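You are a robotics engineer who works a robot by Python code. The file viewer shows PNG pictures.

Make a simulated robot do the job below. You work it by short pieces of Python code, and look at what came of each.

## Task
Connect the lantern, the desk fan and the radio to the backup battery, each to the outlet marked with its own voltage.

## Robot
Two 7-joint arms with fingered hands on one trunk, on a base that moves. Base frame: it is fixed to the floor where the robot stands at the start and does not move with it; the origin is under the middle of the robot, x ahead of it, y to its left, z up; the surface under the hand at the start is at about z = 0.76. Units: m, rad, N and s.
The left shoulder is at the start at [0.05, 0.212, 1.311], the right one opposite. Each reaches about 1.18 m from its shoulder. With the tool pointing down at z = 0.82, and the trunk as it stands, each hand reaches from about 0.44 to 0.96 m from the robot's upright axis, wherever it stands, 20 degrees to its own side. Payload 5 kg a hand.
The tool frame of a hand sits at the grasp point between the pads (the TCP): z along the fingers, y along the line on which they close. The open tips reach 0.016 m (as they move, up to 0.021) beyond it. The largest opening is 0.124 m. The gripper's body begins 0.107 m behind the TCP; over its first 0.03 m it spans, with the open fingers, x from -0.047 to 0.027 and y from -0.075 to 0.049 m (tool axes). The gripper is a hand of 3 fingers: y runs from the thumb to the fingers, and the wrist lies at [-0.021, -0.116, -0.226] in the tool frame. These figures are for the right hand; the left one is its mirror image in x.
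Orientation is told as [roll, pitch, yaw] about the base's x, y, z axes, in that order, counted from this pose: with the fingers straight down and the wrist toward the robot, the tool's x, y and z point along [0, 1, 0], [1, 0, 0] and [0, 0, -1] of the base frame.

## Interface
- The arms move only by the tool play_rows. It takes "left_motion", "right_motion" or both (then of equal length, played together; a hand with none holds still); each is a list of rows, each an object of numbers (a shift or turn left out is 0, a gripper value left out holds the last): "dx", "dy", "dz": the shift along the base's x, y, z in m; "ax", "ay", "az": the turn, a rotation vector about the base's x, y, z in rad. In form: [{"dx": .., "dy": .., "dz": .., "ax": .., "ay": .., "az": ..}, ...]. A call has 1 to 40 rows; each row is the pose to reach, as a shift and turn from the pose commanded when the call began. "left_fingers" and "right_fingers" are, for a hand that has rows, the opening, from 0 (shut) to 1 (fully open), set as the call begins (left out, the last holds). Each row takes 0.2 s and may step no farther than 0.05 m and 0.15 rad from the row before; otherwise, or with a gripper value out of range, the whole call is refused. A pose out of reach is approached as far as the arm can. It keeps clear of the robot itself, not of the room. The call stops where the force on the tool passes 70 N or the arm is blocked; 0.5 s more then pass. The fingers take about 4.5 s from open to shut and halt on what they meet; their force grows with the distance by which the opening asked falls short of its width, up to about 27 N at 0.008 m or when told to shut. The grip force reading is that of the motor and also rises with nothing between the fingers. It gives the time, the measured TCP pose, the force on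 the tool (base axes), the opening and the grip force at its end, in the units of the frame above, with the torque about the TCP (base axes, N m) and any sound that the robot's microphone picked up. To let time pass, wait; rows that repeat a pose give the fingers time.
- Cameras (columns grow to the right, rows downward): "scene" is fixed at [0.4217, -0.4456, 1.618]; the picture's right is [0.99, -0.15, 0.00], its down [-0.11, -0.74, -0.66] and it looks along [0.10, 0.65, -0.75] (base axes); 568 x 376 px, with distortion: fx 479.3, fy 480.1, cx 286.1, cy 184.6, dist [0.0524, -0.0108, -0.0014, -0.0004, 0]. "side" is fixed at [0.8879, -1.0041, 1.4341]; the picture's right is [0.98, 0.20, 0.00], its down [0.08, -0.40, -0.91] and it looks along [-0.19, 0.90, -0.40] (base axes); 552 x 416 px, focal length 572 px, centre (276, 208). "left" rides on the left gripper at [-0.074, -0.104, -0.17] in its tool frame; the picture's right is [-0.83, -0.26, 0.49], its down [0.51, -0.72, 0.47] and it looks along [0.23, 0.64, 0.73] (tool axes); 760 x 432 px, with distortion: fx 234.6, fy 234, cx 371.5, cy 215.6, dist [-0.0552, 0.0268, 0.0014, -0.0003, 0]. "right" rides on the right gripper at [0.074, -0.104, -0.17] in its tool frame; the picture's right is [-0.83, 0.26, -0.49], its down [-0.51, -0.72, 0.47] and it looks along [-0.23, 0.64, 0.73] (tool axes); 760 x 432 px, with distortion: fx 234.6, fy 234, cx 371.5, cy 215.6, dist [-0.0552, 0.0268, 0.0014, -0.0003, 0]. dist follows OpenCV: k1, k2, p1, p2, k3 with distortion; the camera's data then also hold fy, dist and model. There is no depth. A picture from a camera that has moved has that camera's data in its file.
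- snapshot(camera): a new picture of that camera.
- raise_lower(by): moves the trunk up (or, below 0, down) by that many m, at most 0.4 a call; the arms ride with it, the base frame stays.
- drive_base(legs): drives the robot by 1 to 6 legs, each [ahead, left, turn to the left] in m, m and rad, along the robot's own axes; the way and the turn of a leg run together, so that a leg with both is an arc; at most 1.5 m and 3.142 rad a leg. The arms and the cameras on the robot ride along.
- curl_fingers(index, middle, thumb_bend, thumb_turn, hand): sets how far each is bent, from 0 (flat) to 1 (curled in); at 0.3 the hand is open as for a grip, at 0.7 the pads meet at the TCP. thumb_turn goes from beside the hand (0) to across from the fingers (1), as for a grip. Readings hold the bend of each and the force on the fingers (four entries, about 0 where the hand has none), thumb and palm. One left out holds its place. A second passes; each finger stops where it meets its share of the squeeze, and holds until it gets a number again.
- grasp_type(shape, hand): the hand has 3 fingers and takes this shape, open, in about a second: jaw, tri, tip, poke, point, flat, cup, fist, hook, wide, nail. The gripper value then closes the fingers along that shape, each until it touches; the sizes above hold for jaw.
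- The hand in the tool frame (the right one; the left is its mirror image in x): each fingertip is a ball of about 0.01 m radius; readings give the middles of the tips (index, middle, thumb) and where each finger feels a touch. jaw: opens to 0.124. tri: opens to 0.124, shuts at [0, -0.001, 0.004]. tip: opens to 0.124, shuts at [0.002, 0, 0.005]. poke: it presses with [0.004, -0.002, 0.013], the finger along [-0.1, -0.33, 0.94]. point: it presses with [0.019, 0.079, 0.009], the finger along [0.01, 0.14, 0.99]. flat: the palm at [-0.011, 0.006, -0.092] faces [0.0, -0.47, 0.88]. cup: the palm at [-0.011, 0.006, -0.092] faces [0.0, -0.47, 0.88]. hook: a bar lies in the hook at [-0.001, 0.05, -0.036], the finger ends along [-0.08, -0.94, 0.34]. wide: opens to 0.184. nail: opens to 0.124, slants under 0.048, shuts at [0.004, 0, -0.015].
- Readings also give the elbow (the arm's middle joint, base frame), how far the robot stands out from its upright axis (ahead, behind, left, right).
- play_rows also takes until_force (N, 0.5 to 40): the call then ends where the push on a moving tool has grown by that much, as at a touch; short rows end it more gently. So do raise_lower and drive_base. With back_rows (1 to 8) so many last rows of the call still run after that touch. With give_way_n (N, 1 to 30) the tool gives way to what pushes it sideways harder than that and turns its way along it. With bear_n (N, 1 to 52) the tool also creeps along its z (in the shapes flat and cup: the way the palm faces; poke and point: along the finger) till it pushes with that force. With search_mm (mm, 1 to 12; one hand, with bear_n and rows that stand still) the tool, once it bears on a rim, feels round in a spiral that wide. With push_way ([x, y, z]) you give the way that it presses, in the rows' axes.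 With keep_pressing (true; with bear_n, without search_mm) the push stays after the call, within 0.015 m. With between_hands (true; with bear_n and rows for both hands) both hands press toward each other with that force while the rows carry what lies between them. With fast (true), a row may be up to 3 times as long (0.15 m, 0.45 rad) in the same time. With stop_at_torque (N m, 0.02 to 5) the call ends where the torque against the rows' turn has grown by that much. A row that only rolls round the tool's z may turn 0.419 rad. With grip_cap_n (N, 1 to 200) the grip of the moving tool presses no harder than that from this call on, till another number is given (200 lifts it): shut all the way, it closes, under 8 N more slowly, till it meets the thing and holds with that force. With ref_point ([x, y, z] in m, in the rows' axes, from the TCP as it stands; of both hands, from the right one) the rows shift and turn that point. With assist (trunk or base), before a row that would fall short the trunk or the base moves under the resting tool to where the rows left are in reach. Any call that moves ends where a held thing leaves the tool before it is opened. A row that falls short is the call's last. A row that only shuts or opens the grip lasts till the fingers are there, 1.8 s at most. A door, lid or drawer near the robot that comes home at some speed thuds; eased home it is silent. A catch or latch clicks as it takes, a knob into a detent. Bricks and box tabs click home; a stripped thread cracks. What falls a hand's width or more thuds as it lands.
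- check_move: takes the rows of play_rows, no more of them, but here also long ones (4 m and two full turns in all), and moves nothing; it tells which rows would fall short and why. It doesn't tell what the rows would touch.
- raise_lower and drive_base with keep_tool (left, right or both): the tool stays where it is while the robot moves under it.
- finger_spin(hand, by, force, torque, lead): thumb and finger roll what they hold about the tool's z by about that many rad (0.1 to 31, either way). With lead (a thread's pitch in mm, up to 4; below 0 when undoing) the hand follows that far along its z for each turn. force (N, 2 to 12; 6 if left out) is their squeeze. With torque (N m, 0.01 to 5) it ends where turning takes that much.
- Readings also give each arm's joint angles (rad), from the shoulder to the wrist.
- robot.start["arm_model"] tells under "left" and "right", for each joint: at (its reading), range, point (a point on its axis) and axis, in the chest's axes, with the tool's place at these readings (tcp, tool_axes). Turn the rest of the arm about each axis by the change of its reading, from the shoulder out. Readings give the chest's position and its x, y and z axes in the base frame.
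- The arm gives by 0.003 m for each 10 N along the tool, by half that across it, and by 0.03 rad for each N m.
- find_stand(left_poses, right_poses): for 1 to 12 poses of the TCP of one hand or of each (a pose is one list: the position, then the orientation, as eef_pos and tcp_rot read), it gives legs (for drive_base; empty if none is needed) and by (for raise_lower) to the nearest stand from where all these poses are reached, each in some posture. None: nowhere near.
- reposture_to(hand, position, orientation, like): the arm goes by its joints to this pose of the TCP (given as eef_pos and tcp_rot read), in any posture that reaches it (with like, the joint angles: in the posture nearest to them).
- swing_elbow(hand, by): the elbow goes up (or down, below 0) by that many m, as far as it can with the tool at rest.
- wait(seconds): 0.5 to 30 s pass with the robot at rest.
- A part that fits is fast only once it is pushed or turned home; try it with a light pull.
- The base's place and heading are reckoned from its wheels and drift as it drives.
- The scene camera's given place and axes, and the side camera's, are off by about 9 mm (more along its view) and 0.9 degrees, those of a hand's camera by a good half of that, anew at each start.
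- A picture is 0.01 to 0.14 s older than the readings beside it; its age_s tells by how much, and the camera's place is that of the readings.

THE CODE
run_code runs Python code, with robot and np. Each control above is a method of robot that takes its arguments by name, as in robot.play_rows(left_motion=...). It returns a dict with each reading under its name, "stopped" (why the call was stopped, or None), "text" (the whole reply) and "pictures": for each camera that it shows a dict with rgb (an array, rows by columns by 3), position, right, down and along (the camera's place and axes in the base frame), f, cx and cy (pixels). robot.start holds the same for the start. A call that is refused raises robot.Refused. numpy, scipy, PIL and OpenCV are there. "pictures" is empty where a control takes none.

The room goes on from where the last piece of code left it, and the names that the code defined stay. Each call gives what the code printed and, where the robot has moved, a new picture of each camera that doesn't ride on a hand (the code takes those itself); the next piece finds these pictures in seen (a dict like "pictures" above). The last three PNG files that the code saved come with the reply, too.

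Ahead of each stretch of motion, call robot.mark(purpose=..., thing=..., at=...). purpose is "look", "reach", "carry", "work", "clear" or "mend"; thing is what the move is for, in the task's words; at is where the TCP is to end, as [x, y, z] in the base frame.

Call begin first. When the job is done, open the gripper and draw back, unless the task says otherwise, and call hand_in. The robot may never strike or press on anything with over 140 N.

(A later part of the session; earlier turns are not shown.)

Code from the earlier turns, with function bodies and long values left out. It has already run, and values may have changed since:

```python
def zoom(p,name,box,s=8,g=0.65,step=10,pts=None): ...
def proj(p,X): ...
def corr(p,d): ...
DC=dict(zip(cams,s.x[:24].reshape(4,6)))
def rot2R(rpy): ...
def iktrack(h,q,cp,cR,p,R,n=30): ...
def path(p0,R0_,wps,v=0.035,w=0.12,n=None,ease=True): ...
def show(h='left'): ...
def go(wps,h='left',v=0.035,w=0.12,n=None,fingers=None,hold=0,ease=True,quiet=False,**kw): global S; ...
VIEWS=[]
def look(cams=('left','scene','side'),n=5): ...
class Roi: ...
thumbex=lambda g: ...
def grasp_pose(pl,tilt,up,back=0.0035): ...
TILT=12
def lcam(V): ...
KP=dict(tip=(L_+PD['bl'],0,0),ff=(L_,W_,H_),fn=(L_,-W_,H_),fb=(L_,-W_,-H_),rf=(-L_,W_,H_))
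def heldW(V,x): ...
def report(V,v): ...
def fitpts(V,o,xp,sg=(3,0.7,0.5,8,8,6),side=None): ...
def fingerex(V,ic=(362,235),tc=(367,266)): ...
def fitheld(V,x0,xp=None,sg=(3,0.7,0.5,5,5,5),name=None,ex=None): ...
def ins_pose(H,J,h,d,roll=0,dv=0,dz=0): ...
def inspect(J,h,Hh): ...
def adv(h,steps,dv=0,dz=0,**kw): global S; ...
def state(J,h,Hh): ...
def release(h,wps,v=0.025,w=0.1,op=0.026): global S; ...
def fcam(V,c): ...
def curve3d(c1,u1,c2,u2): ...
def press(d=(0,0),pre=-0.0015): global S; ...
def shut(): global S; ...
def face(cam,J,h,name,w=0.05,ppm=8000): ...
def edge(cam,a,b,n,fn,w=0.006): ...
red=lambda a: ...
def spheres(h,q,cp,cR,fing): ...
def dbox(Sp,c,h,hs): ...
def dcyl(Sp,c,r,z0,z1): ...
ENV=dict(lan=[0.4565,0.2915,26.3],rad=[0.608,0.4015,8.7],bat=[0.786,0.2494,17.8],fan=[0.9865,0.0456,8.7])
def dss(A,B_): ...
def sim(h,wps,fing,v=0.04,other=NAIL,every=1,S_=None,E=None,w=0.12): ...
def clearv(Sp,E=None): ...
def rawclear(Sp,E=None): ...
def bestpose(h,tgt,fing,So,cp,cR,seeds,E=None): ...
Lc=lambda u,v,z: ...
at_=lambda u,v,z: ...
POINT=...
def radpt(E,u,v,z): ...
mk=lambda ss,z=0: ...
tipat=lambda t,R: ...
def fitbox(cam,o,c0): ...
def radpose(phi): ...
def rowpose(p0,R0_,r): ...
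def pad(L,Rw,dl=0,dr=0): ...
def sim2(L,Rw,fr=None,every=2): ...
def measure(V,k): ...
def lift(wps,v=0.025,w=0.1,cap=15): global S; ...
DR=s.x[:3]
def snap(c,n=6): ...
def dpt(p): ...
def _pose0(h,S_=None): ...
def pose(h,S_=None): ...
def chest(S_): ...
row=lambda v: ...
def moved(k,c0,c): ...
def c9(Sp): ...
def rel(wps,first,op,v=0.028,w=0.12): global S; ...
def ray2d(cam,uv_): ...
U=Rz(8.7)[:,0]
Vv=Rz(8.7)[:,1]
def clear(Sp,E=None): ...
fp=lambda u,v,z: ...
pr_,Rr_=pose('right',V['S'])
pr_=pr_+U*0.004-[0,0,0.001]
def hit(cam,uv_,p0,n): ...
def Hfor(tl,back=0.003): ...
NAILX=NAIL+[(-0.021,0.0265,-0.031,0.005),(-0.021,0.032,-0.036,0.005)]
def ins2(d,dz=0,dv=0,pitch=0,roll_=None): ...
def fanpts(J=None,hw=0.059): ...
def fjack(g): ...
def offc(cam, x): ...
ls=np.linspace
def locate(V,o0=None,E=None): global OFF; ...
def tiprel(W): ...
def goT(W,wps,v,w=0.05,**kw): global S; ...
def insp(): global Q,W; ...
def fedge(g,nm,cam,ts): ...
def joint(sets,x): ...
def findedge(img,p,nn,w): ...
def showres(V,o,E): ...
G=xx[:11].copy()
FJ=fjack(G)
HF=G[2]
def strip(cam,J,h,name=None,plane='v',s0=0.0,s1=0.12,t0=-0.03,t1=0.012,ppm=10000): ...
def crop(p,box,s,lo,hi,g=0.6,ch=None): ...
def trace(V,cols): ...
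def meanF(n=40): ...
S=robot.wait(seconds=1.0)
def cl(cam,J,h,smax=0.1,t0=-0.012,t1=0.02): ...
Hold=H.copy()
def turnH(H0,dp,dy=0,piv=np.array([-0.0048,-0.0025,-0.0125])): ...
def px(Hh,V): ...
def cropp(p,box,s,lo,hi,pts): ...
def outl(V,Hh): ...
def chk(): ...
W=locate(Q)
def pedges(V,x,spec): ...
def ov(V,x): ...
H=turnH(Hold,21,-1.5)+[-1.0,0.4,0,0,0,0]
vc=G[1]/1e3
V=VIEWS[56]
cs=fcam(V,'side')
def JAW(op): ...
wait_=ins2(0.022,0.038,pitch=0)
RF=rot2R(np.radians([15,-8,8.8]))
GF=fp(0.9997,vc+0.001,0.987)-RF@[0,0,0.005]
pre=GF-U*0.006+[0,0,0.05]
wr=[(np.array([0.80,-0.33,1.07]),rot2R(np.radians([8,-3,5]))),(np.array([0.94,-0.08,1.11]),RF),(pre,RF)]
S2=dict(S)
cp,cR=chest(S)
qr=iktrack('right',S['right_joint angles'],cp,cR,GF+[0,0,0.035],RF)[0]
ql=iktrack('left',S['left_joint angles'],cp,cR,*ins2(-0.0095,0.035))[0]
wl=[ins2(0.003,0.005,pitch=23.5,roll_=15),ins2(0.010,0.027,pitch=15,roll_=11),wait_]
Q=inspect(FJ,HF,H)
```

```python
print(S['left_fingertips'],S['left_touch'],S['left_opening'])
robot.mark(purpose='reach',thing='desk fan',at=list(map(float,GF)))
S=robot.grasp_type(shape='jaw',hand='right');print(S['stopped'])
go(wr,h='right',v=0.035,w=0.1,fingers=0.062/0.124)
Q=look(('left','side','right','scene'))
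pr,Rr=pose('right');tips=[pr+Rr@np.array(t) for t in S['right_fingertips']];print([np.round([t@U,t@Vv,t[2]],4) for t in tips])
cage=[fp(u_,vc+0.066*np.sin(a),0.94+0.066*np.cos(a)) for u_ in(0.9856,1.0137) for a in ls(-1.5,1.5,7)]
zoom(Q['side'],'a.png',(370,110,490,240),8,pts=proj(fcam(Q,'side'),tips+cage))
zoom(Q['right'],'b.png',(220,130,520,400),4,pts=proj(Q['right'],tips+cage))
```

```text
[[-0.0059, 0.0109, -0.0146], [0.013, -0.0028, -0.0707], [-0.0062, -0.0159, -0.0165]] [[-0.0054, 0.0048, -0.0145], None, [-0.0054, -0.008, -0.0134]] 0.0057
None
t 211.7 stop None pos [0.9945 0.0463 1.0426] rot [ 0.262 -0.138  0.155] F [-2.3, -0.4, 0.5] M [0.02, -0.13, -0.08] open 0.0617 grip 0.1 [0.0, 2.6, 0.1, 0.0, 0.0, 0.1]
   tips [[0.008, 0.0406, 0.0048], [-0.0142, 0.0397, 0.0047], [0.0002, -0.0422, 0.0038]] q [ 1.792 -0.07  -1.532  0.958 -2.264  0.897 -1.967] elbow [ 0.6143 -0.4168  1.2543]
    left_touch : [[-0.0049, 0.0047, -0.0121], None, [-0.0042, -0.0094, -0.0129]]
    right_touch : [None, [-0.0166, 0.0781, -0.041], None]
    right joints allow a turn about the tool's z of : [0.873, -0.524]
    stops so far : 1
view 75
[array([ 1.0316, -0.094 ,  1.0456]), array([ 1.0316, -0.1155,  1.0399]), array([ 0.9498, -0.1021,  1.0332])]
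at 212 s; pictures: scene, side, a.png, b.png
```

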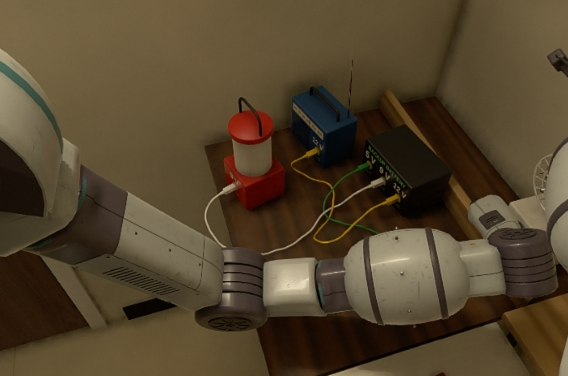

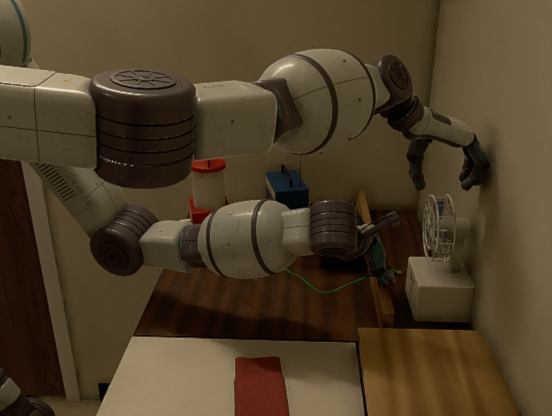

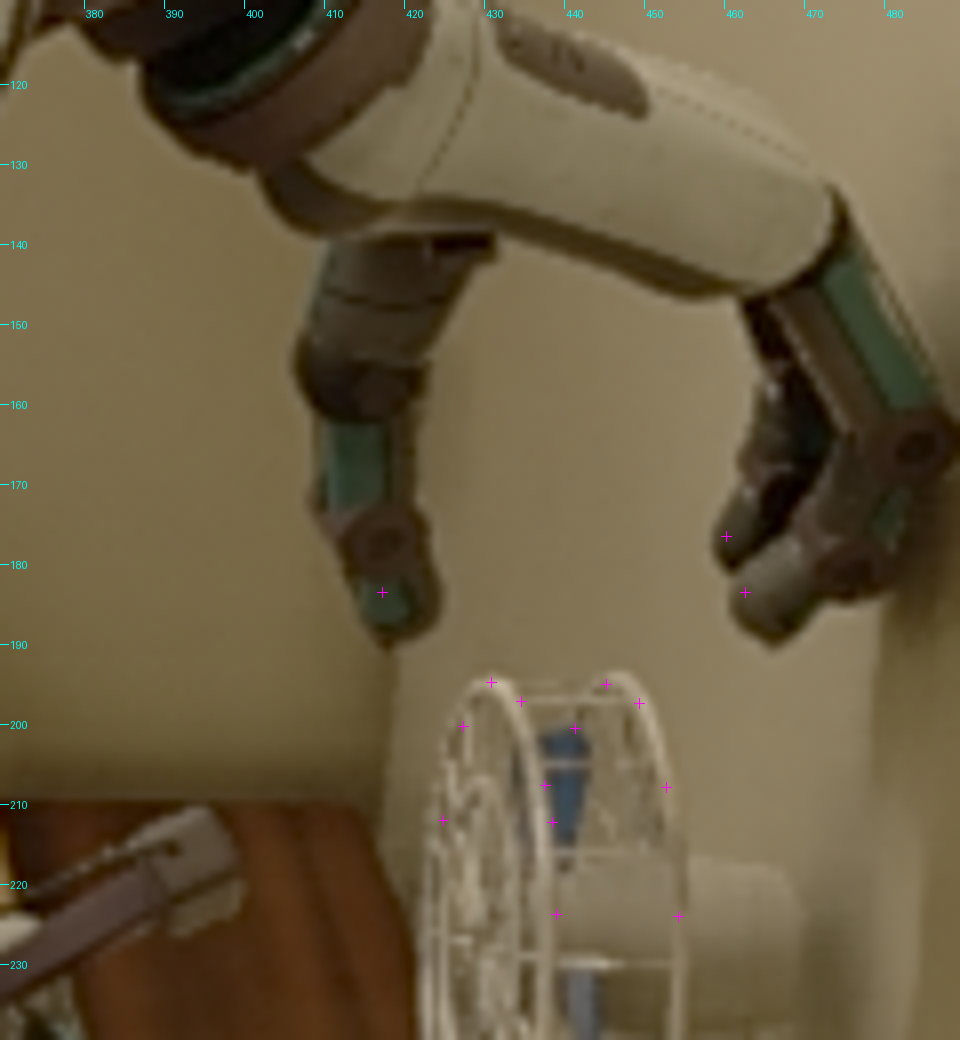

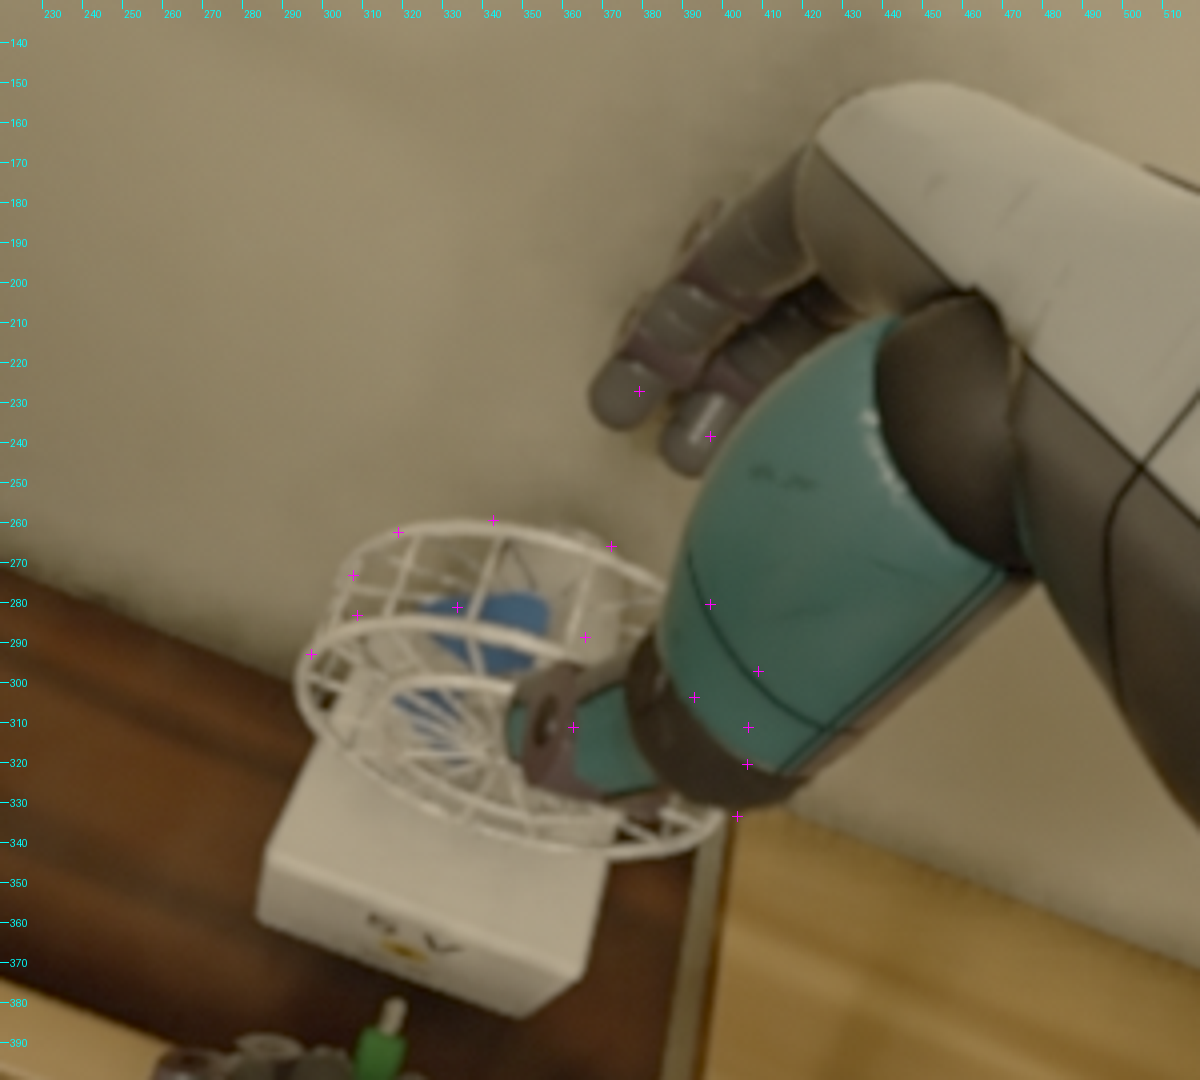

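```python
Q=look(('left','right','scene','side'))
from PIL import Image
Image.fromarray(np.uint8(Q['right']['rgb'])).resize((1520,864),Image.BICUBIC).save('r.png')
zoom(Q['side'],'s.png',(330,110,470,300),6)
zoom(Q['left'],'l.png',(335,200,435,280),12)
```

```text
view 76
at 212 s; pictures: r.png, s.png, l.png
```

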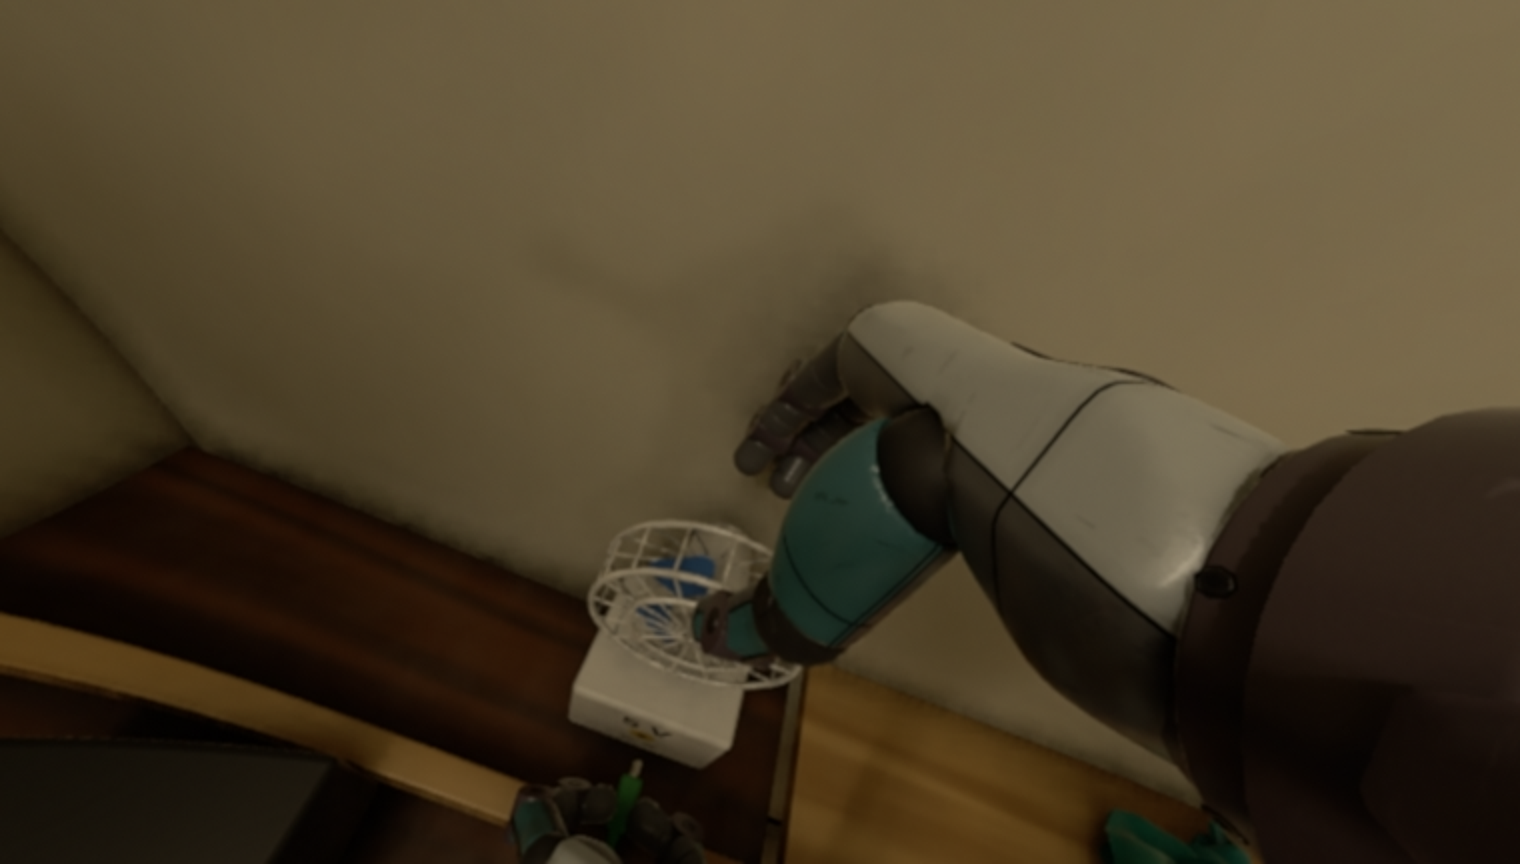

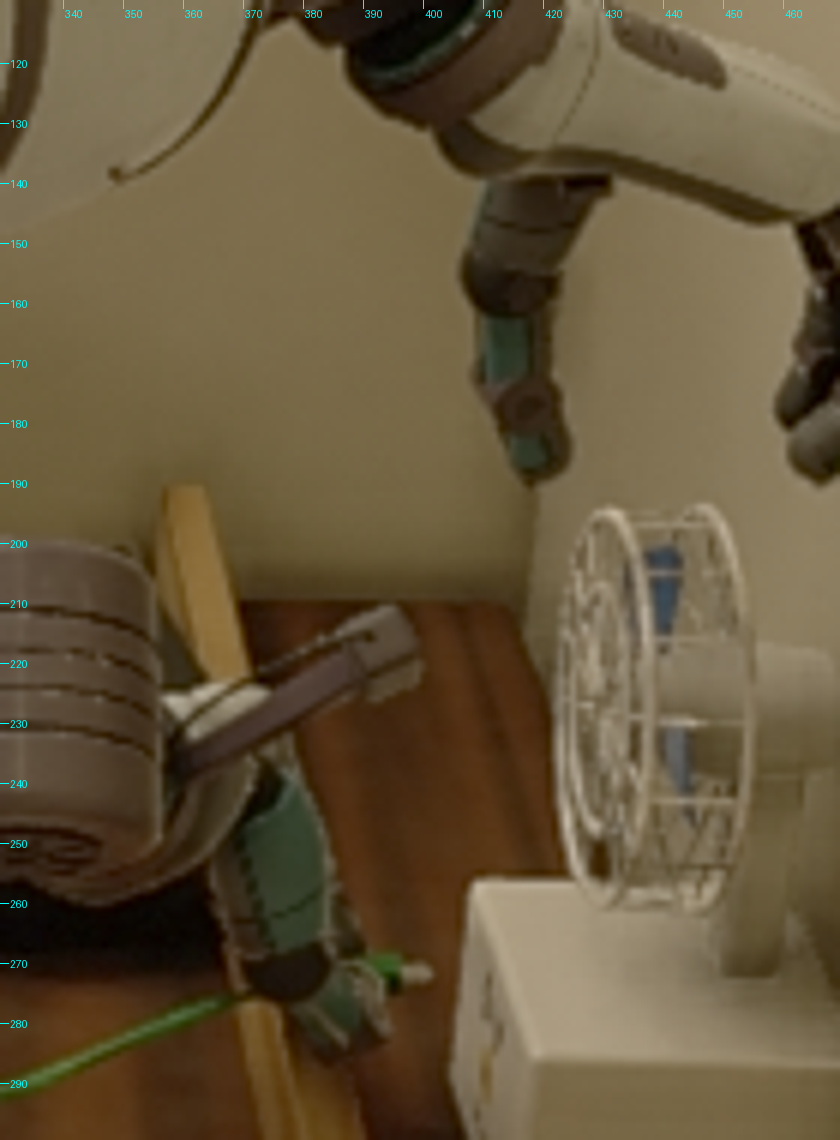

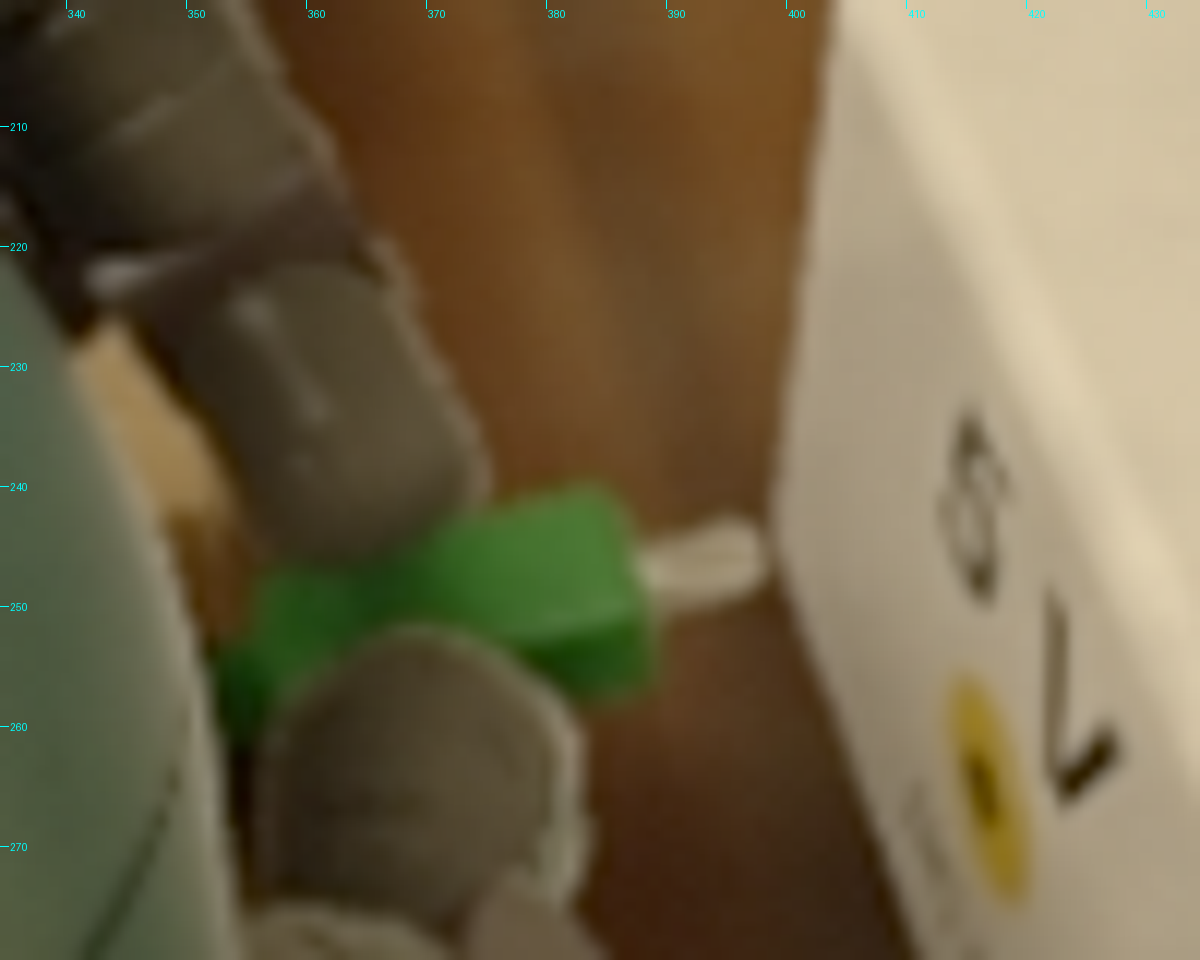

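```python
ims=[]
for i in (74,75,76):
    V=VIEWS[i]
    if 'left' in V:
        zoom(V['left'],f't{i}.png',(345,225,425,280),10); ims.append(Image.open(f't{i}.png').copy())
        print(i,V['S']['time'],V['S']['left_eef_pos'],V['S']['left_tcp_rot'],V['S']['left_fingertips'])
W_=Image.new('RGB',(800,550*len(ims)))
for k,im in enumerate(ims): W_.paste(im,(0,550*k))
import os
for i in (74,75,76):
    if os.path.exists(f't{i}.png'): os.remove(f't{i}.png')
W_.save('a.png')
print(H,Hold,KP,TILT)
```

```text
74 206.2 [0.9111, 0.0357, 0.8267] [-0.54, -0.067, 1.784] [[-0.0059, 0.0109, -0.0146], [0.013, -0.0028, -0.0707], [-0.0062, -0.0159, -0.0165]]
75 211.7 [0.9106, 0.0355, 0.8265] [-0.538, -0.067, 1.784] [[-0.0058, 0.0112, -0.0136], [0.013, -0.0028, -0.0707], [-0.0044, -0.0157, -0.0162]]
76 211.7 [0.9106, 0.0355, 0.8265] [-0.538, -0.067, 1.784] [[-0.0058, 0.0112, -0.0136], [0.013, -0.0028, -0.0707], [-0.0044, -0.0157, -0.0162]]
[ -9.2255  -2.4932  -8.3871  -3.6122  18.0704 -10.5854] [-9.4802 -2.7592 -9.8861 -1.9382 -2.8908 -9.29  ] {'tip': array([0.0232, 0.    , 0.    ]), 'ff': array([0.0138, 0.0063, 0.0045]), 'fn': array([ 0.0138, -0.0063,  0.0045]), 'fb': array([ 0.0138, -0.0063, -0.0045]), 'rf': array([-0.0138,  0.0063,  0.0045])} 12
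at 212 s; pictures: a.png
```

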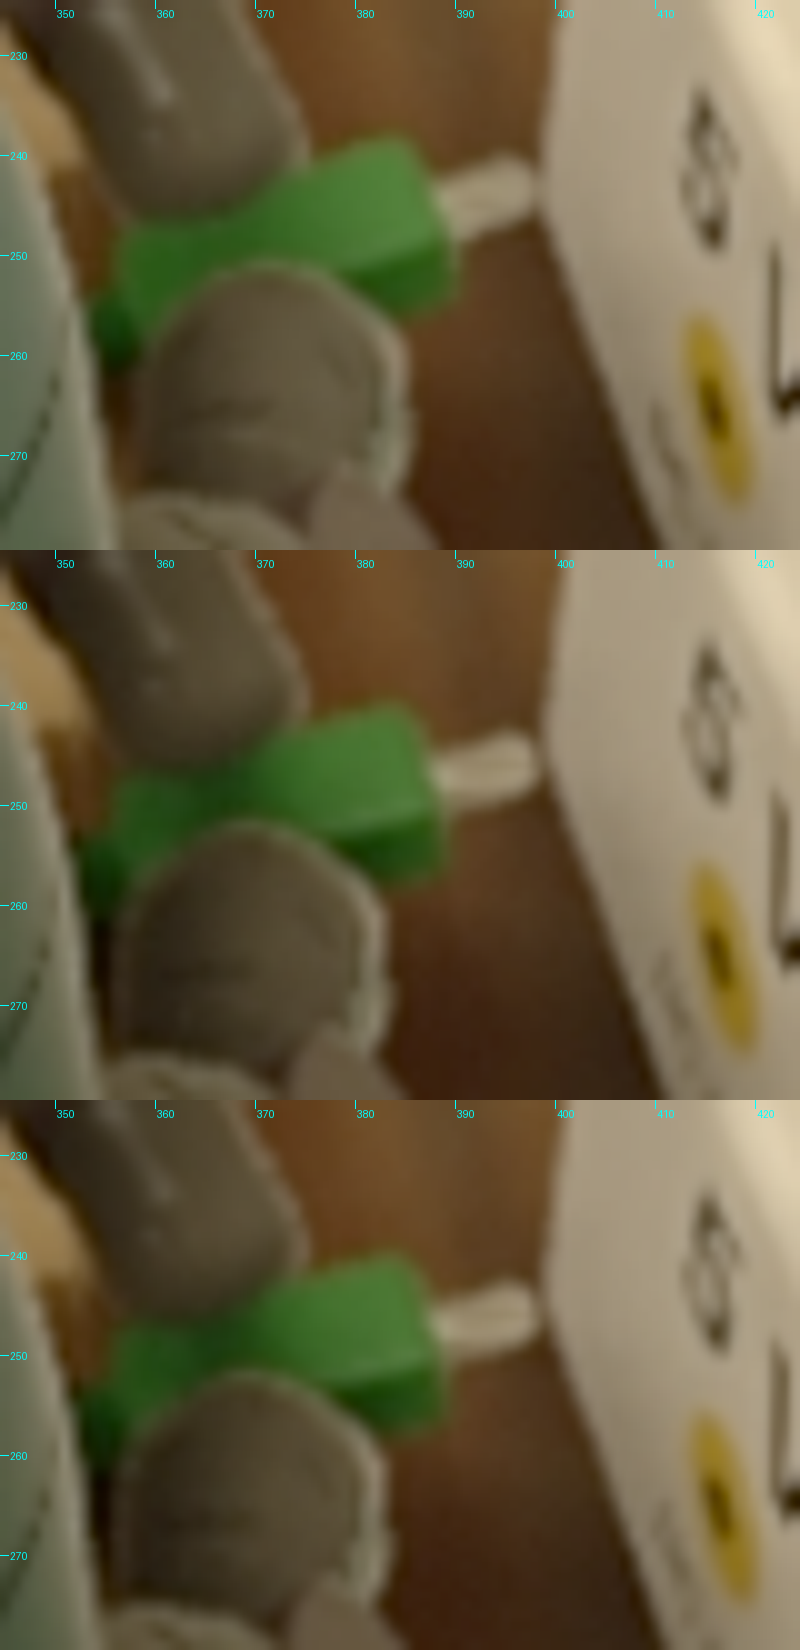

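```python
print(DR,DC.keys())
pr,Rr=pose('right');print(pr,pr@U,pr@Vv)
tips=[pr+Rr@np.array(t) for t in S['right_fingertips']]
kn=pr+Rr@np.array([-0.0166,0.0781,-0.041]);print('kn',kn@U,kn@Vv,kn[2])
for t in tips: print(np.round([t@U,t@Vv,t[2]],4))
cage=[fp(u,vc+0.066*np.cos(a),0.94+0.066*np.sin(a)) for u in (0.9856,1.0137) for a in np.linspace(0,2*np.pi,24,endpoint=False)]
zoom(Q['side'],'b.png',(390,140,490,300),7,pts=proj(fcam(Q,'side'),cage+tips+[kn,FJ]))
cr=corr(Q['right'],DC['right']) if 'right' in DC else Q['right']
zoom(Q['right'],'a.png',(270,200,430,400),5,pts=proj(cr,cage+tips+[FJ]))
cs=fcam(Q,'scene');u=proj(cs,fp(1,vc,0.95))[0].astype(int);print(u)
zoom(Q['scene'],'c.png',(u[0]-90,max(0,u[1]-70),min(568,u[0]+50),u[1]+90),6,pts=proj(cs,cage+tips+[FJ]))
```

```text
[0.0007 0.0014 0.0009] dict_keys(['scene', 'side', 'left', 'right'])
[0.9953 0.048  1.0426] 0.9911086265138535 -0.10313516035063292
kn 1.063717803267177 -0.12949314325003058 1.0883092352668438
[ 1.0316 -0.094   1.0456]
[ 1.0316 -0.1155  1.0399]
[ 0.9498 -0.1021  1.0332]
[570 183]
at 212 s; pictures: b.png, a.png, c.png
```

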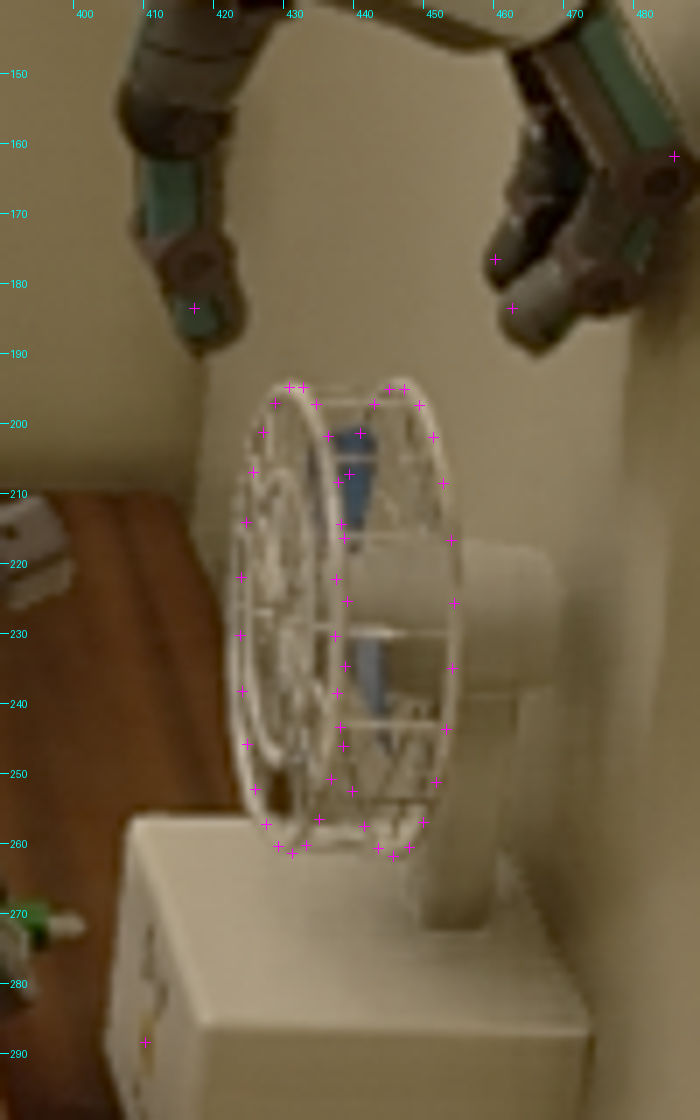

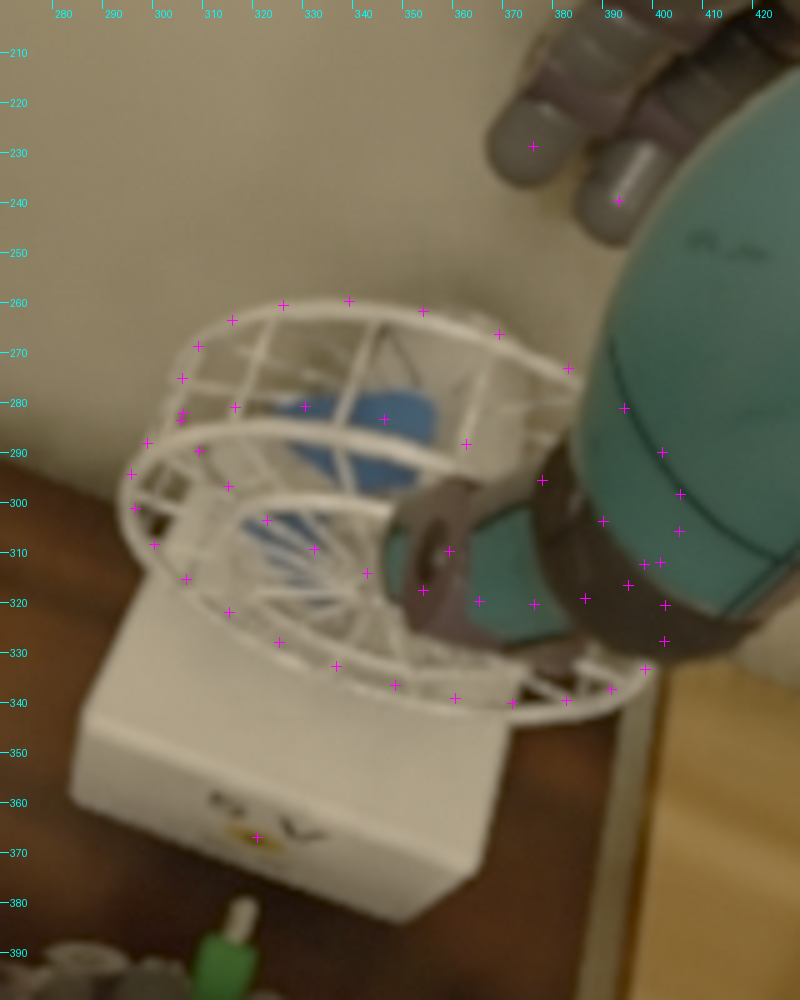

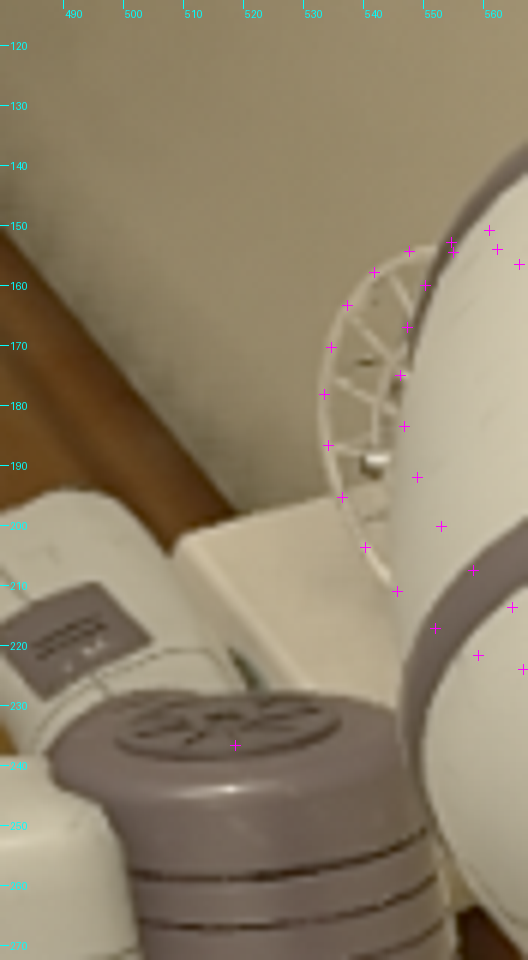

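```python
RF=rot2R(np.radians([15,-12,8.8]))
GF=fp(0.9997-0.0035,vc+0.001,0.985)-RF@[0,0,0.005]
for op,ky in((0.052,0.0755),(0.034,0.071)):
    y=op/2+0.01
    for nm,t in(('idx',(0.008,y,0.005)),('mid',(-0.0142,y,0.005)),('th',(0,-y,0.004)),('kn',(-0.0166,ky,-0.039))):
        q=GF+RF@t;print(op,nm,np.round([q@U+0.003,q@Vv-vc,q[2]],4))
rows=path(pr,Rr,[(GF+[0,0,0.04]-0.003*U,RF),(GF,RF)],0.012,0.04)
print(len(rows));print(robot.check_move(right_motion=rows)['text'])
```

```text
0.052 idx [1.034  0.0088 0.9945]
0.052 mid [ 1.0352 -0.0127  0.9889]
0.052 th [0.9638 0.0007 0.9785]
0.052 kn [ 1.0652 -0.0263  1.0381]
0.034 idx [1.0252 0.0088 0.9926]
0.034 mid [ 1.0264 -0.0127  0.987 ]
0.034 th [0.9726 0.0007 0.9803]
0.034 kn [ 1.0608 -0.0263  1.0371]
7
every row is in reach
right fingertips at the last pose, as now bent (base frame): [[1.039, 0.061, 0.996], [1.042, 0.039, 0.99], [0.96, 0.041, 0.977]]
at 212 s; pictures: scene, side
```

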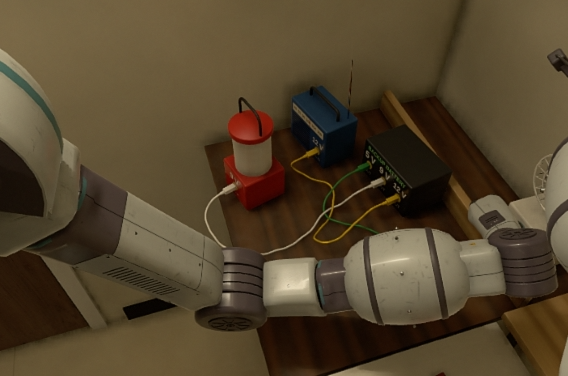

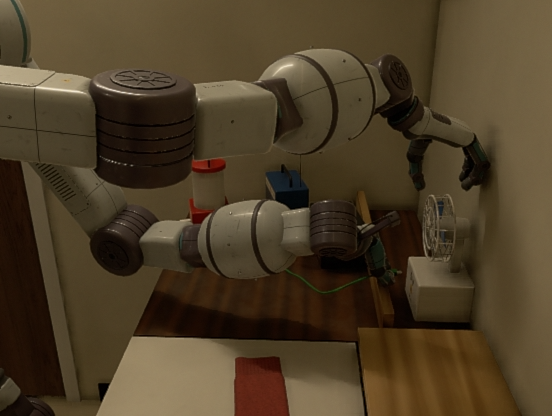

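```python
G1=GF-0.0015*U+[0,0,-0.002]
robot.mark(purpose='reach',thing='desk fan',at=[float(x) for x in G1])
go([(G1+[0,0,0.045]-0.003*U,RF),(G1,RF)],h='right',v=0.012,w=0.04,fingers=0.049/0.124,until_force=6)
Q=look(('right','side'))
pr,Rr=pose('right');tips=[pr+Rr@np.array(t) for t in S['right_fingertips']]
zoom(Q['side'],'b.png',(390,140,490,300),7,pts=proj(fcam(Q,'side'),tips+[FJ]))
zoom(Q['right'],'a.png',(270,180,450,420),4.5,pts=proj(corr(Q['right'],DC['right']),tips+[FJ]))
print(S.get('right_touch'))
```

```text
t 214.5 stop None pos [0.9988 0.0448 0.9868] rot [ 0.262 -0.211  0.153] F [0.6, 0.0, 0.4] M [0.0, -0.01, -0.01] open 0.047 grip 0.1 [0.0, 0.1, 0.0, 0.0, 0.0, 0.0]
   tips [[0.0081, 0.0325, 0.0047], [-0.0152, 0.0345, 0.0055], [-0.0008, -0.0346, 0.0042]] q [ 1.73  -0.058 -1.585  0.976 -2.417  0.813 -1.852] elbow [ 0.6079 -0.4232  1.2243]
    left_touch : [[-0.004, 0.005, -0.0108], None, [-0.0033, -0.0081, -0.0127]]
    right joints allow a turn about the tool's z of : [0.873, -0.524]
    stops so far : 1
view 77
None
at 215 s; pictures: scene, side, b.png, a.png
```

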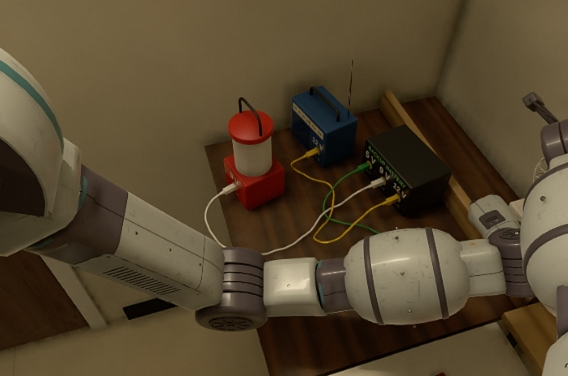

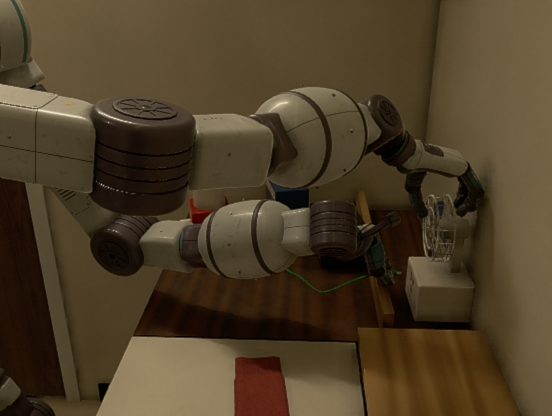

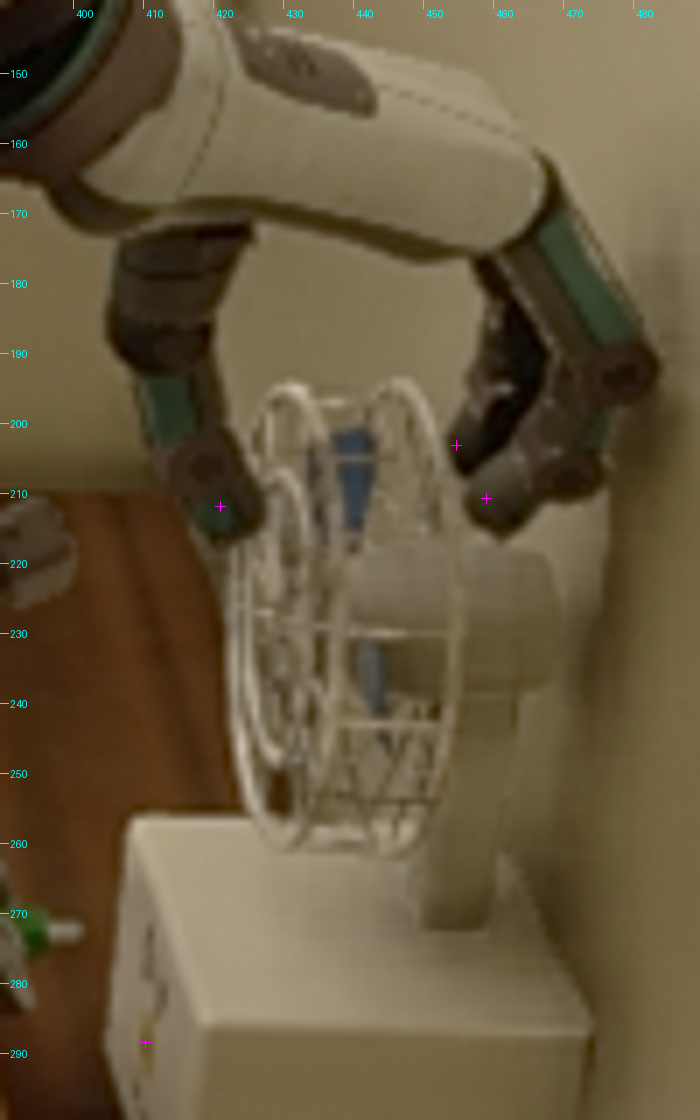

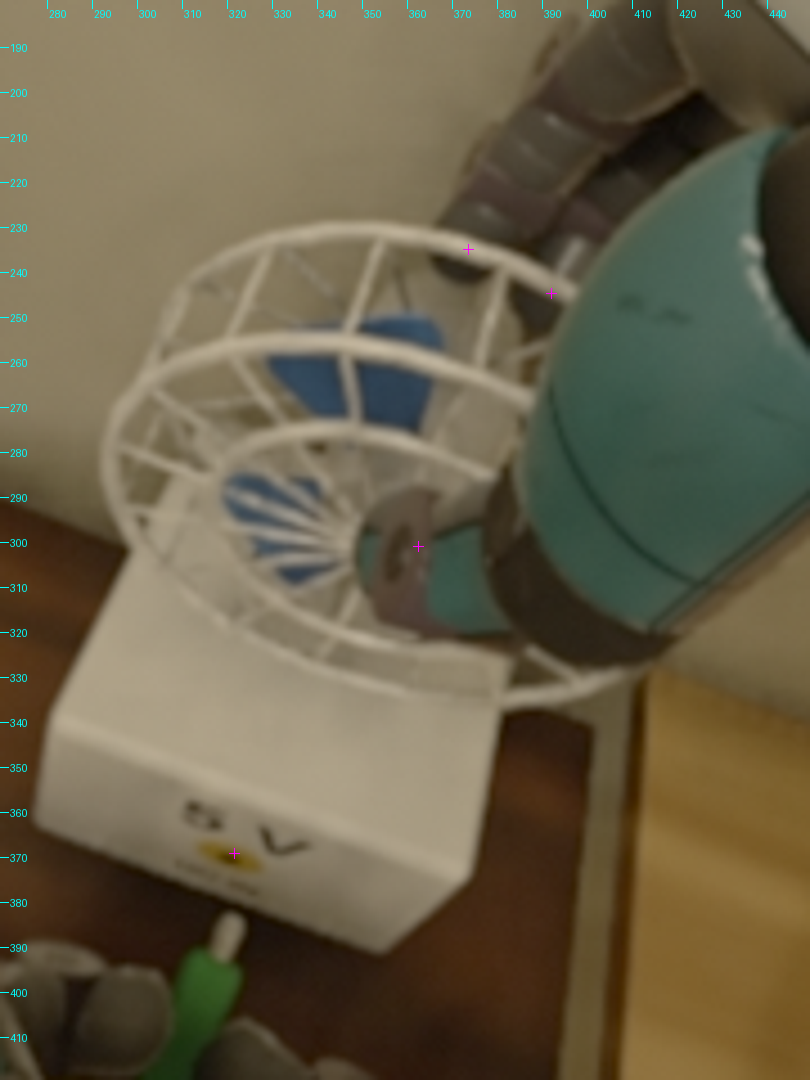

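```python
robot.mark(purpose='reach',thing='desk fan',at=[float(x) for x in G1])
S=robot.play_rows(right_motion=[row(0.001*U)],right_fingers=0.0,grip_cap_n=24);show('right')
print(S['left_finger forces'],S['left_fingertips'],S['left_finger_force'])
Q=look(('right','side','left'))
pr,Rr=pose('right');tips=[pr+Rr@np.array(t) for t in S['right_fingertips']]
zoom(Q['side'],'b.png',(390,140,490,320),6,pts=proj(fcam(Q,'side'),tips+[FJ]))
zoom(Q['right'],'a.png',(270,180,450,420),4.5,pts=proj(corr(Q['right'],DC['right']),tips+[FJ]))
zoom(Q['left'],'c.png',(335,200,435,280),12,pts=proj(lcam(Q),[FJ]))
```

```text
t 215.3 stop None pos [0.9995 0.0452 0.9872] rot [ 0.263 -0.21   0.152] F [-0.8, 1.2, 0.1] M [-0.02, 0.03, -0.03] open 0.0354 grip 0.0 [0.0, 0.2, 0.0, 0.0, 0.3, 0.0]
   tips [[0.0076, 0.0263, 0.0046], [-0.0154, 0.0267, 0.0054], [0.0002, -0.0301, 0.0042]] q [ 1.73  -0.058 -1.585  0.97  -2.416  0.812 -1.855] elbow [ 0.6079 -0.4232  1.2243]
    left_touch : [[-0.0032, 0.0045, -0.0112], None, [-0.0027, -0.0085, -0.012]]
    right joints allow a turn about the tool's z of : [0.873, -0.524]
    stops so far : 1
[19.4, 0.0, 0.1, 0.0, 19.4, 0.1] [[-0.0067, 0.0123, -0.0136], [0.013, -0.0028, -0.0707], [-0.0032, -0.0157, -0.0158]] 19.7
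view 78
at 216 s; pictures: scene, side, b.png, a.png, c.png
```

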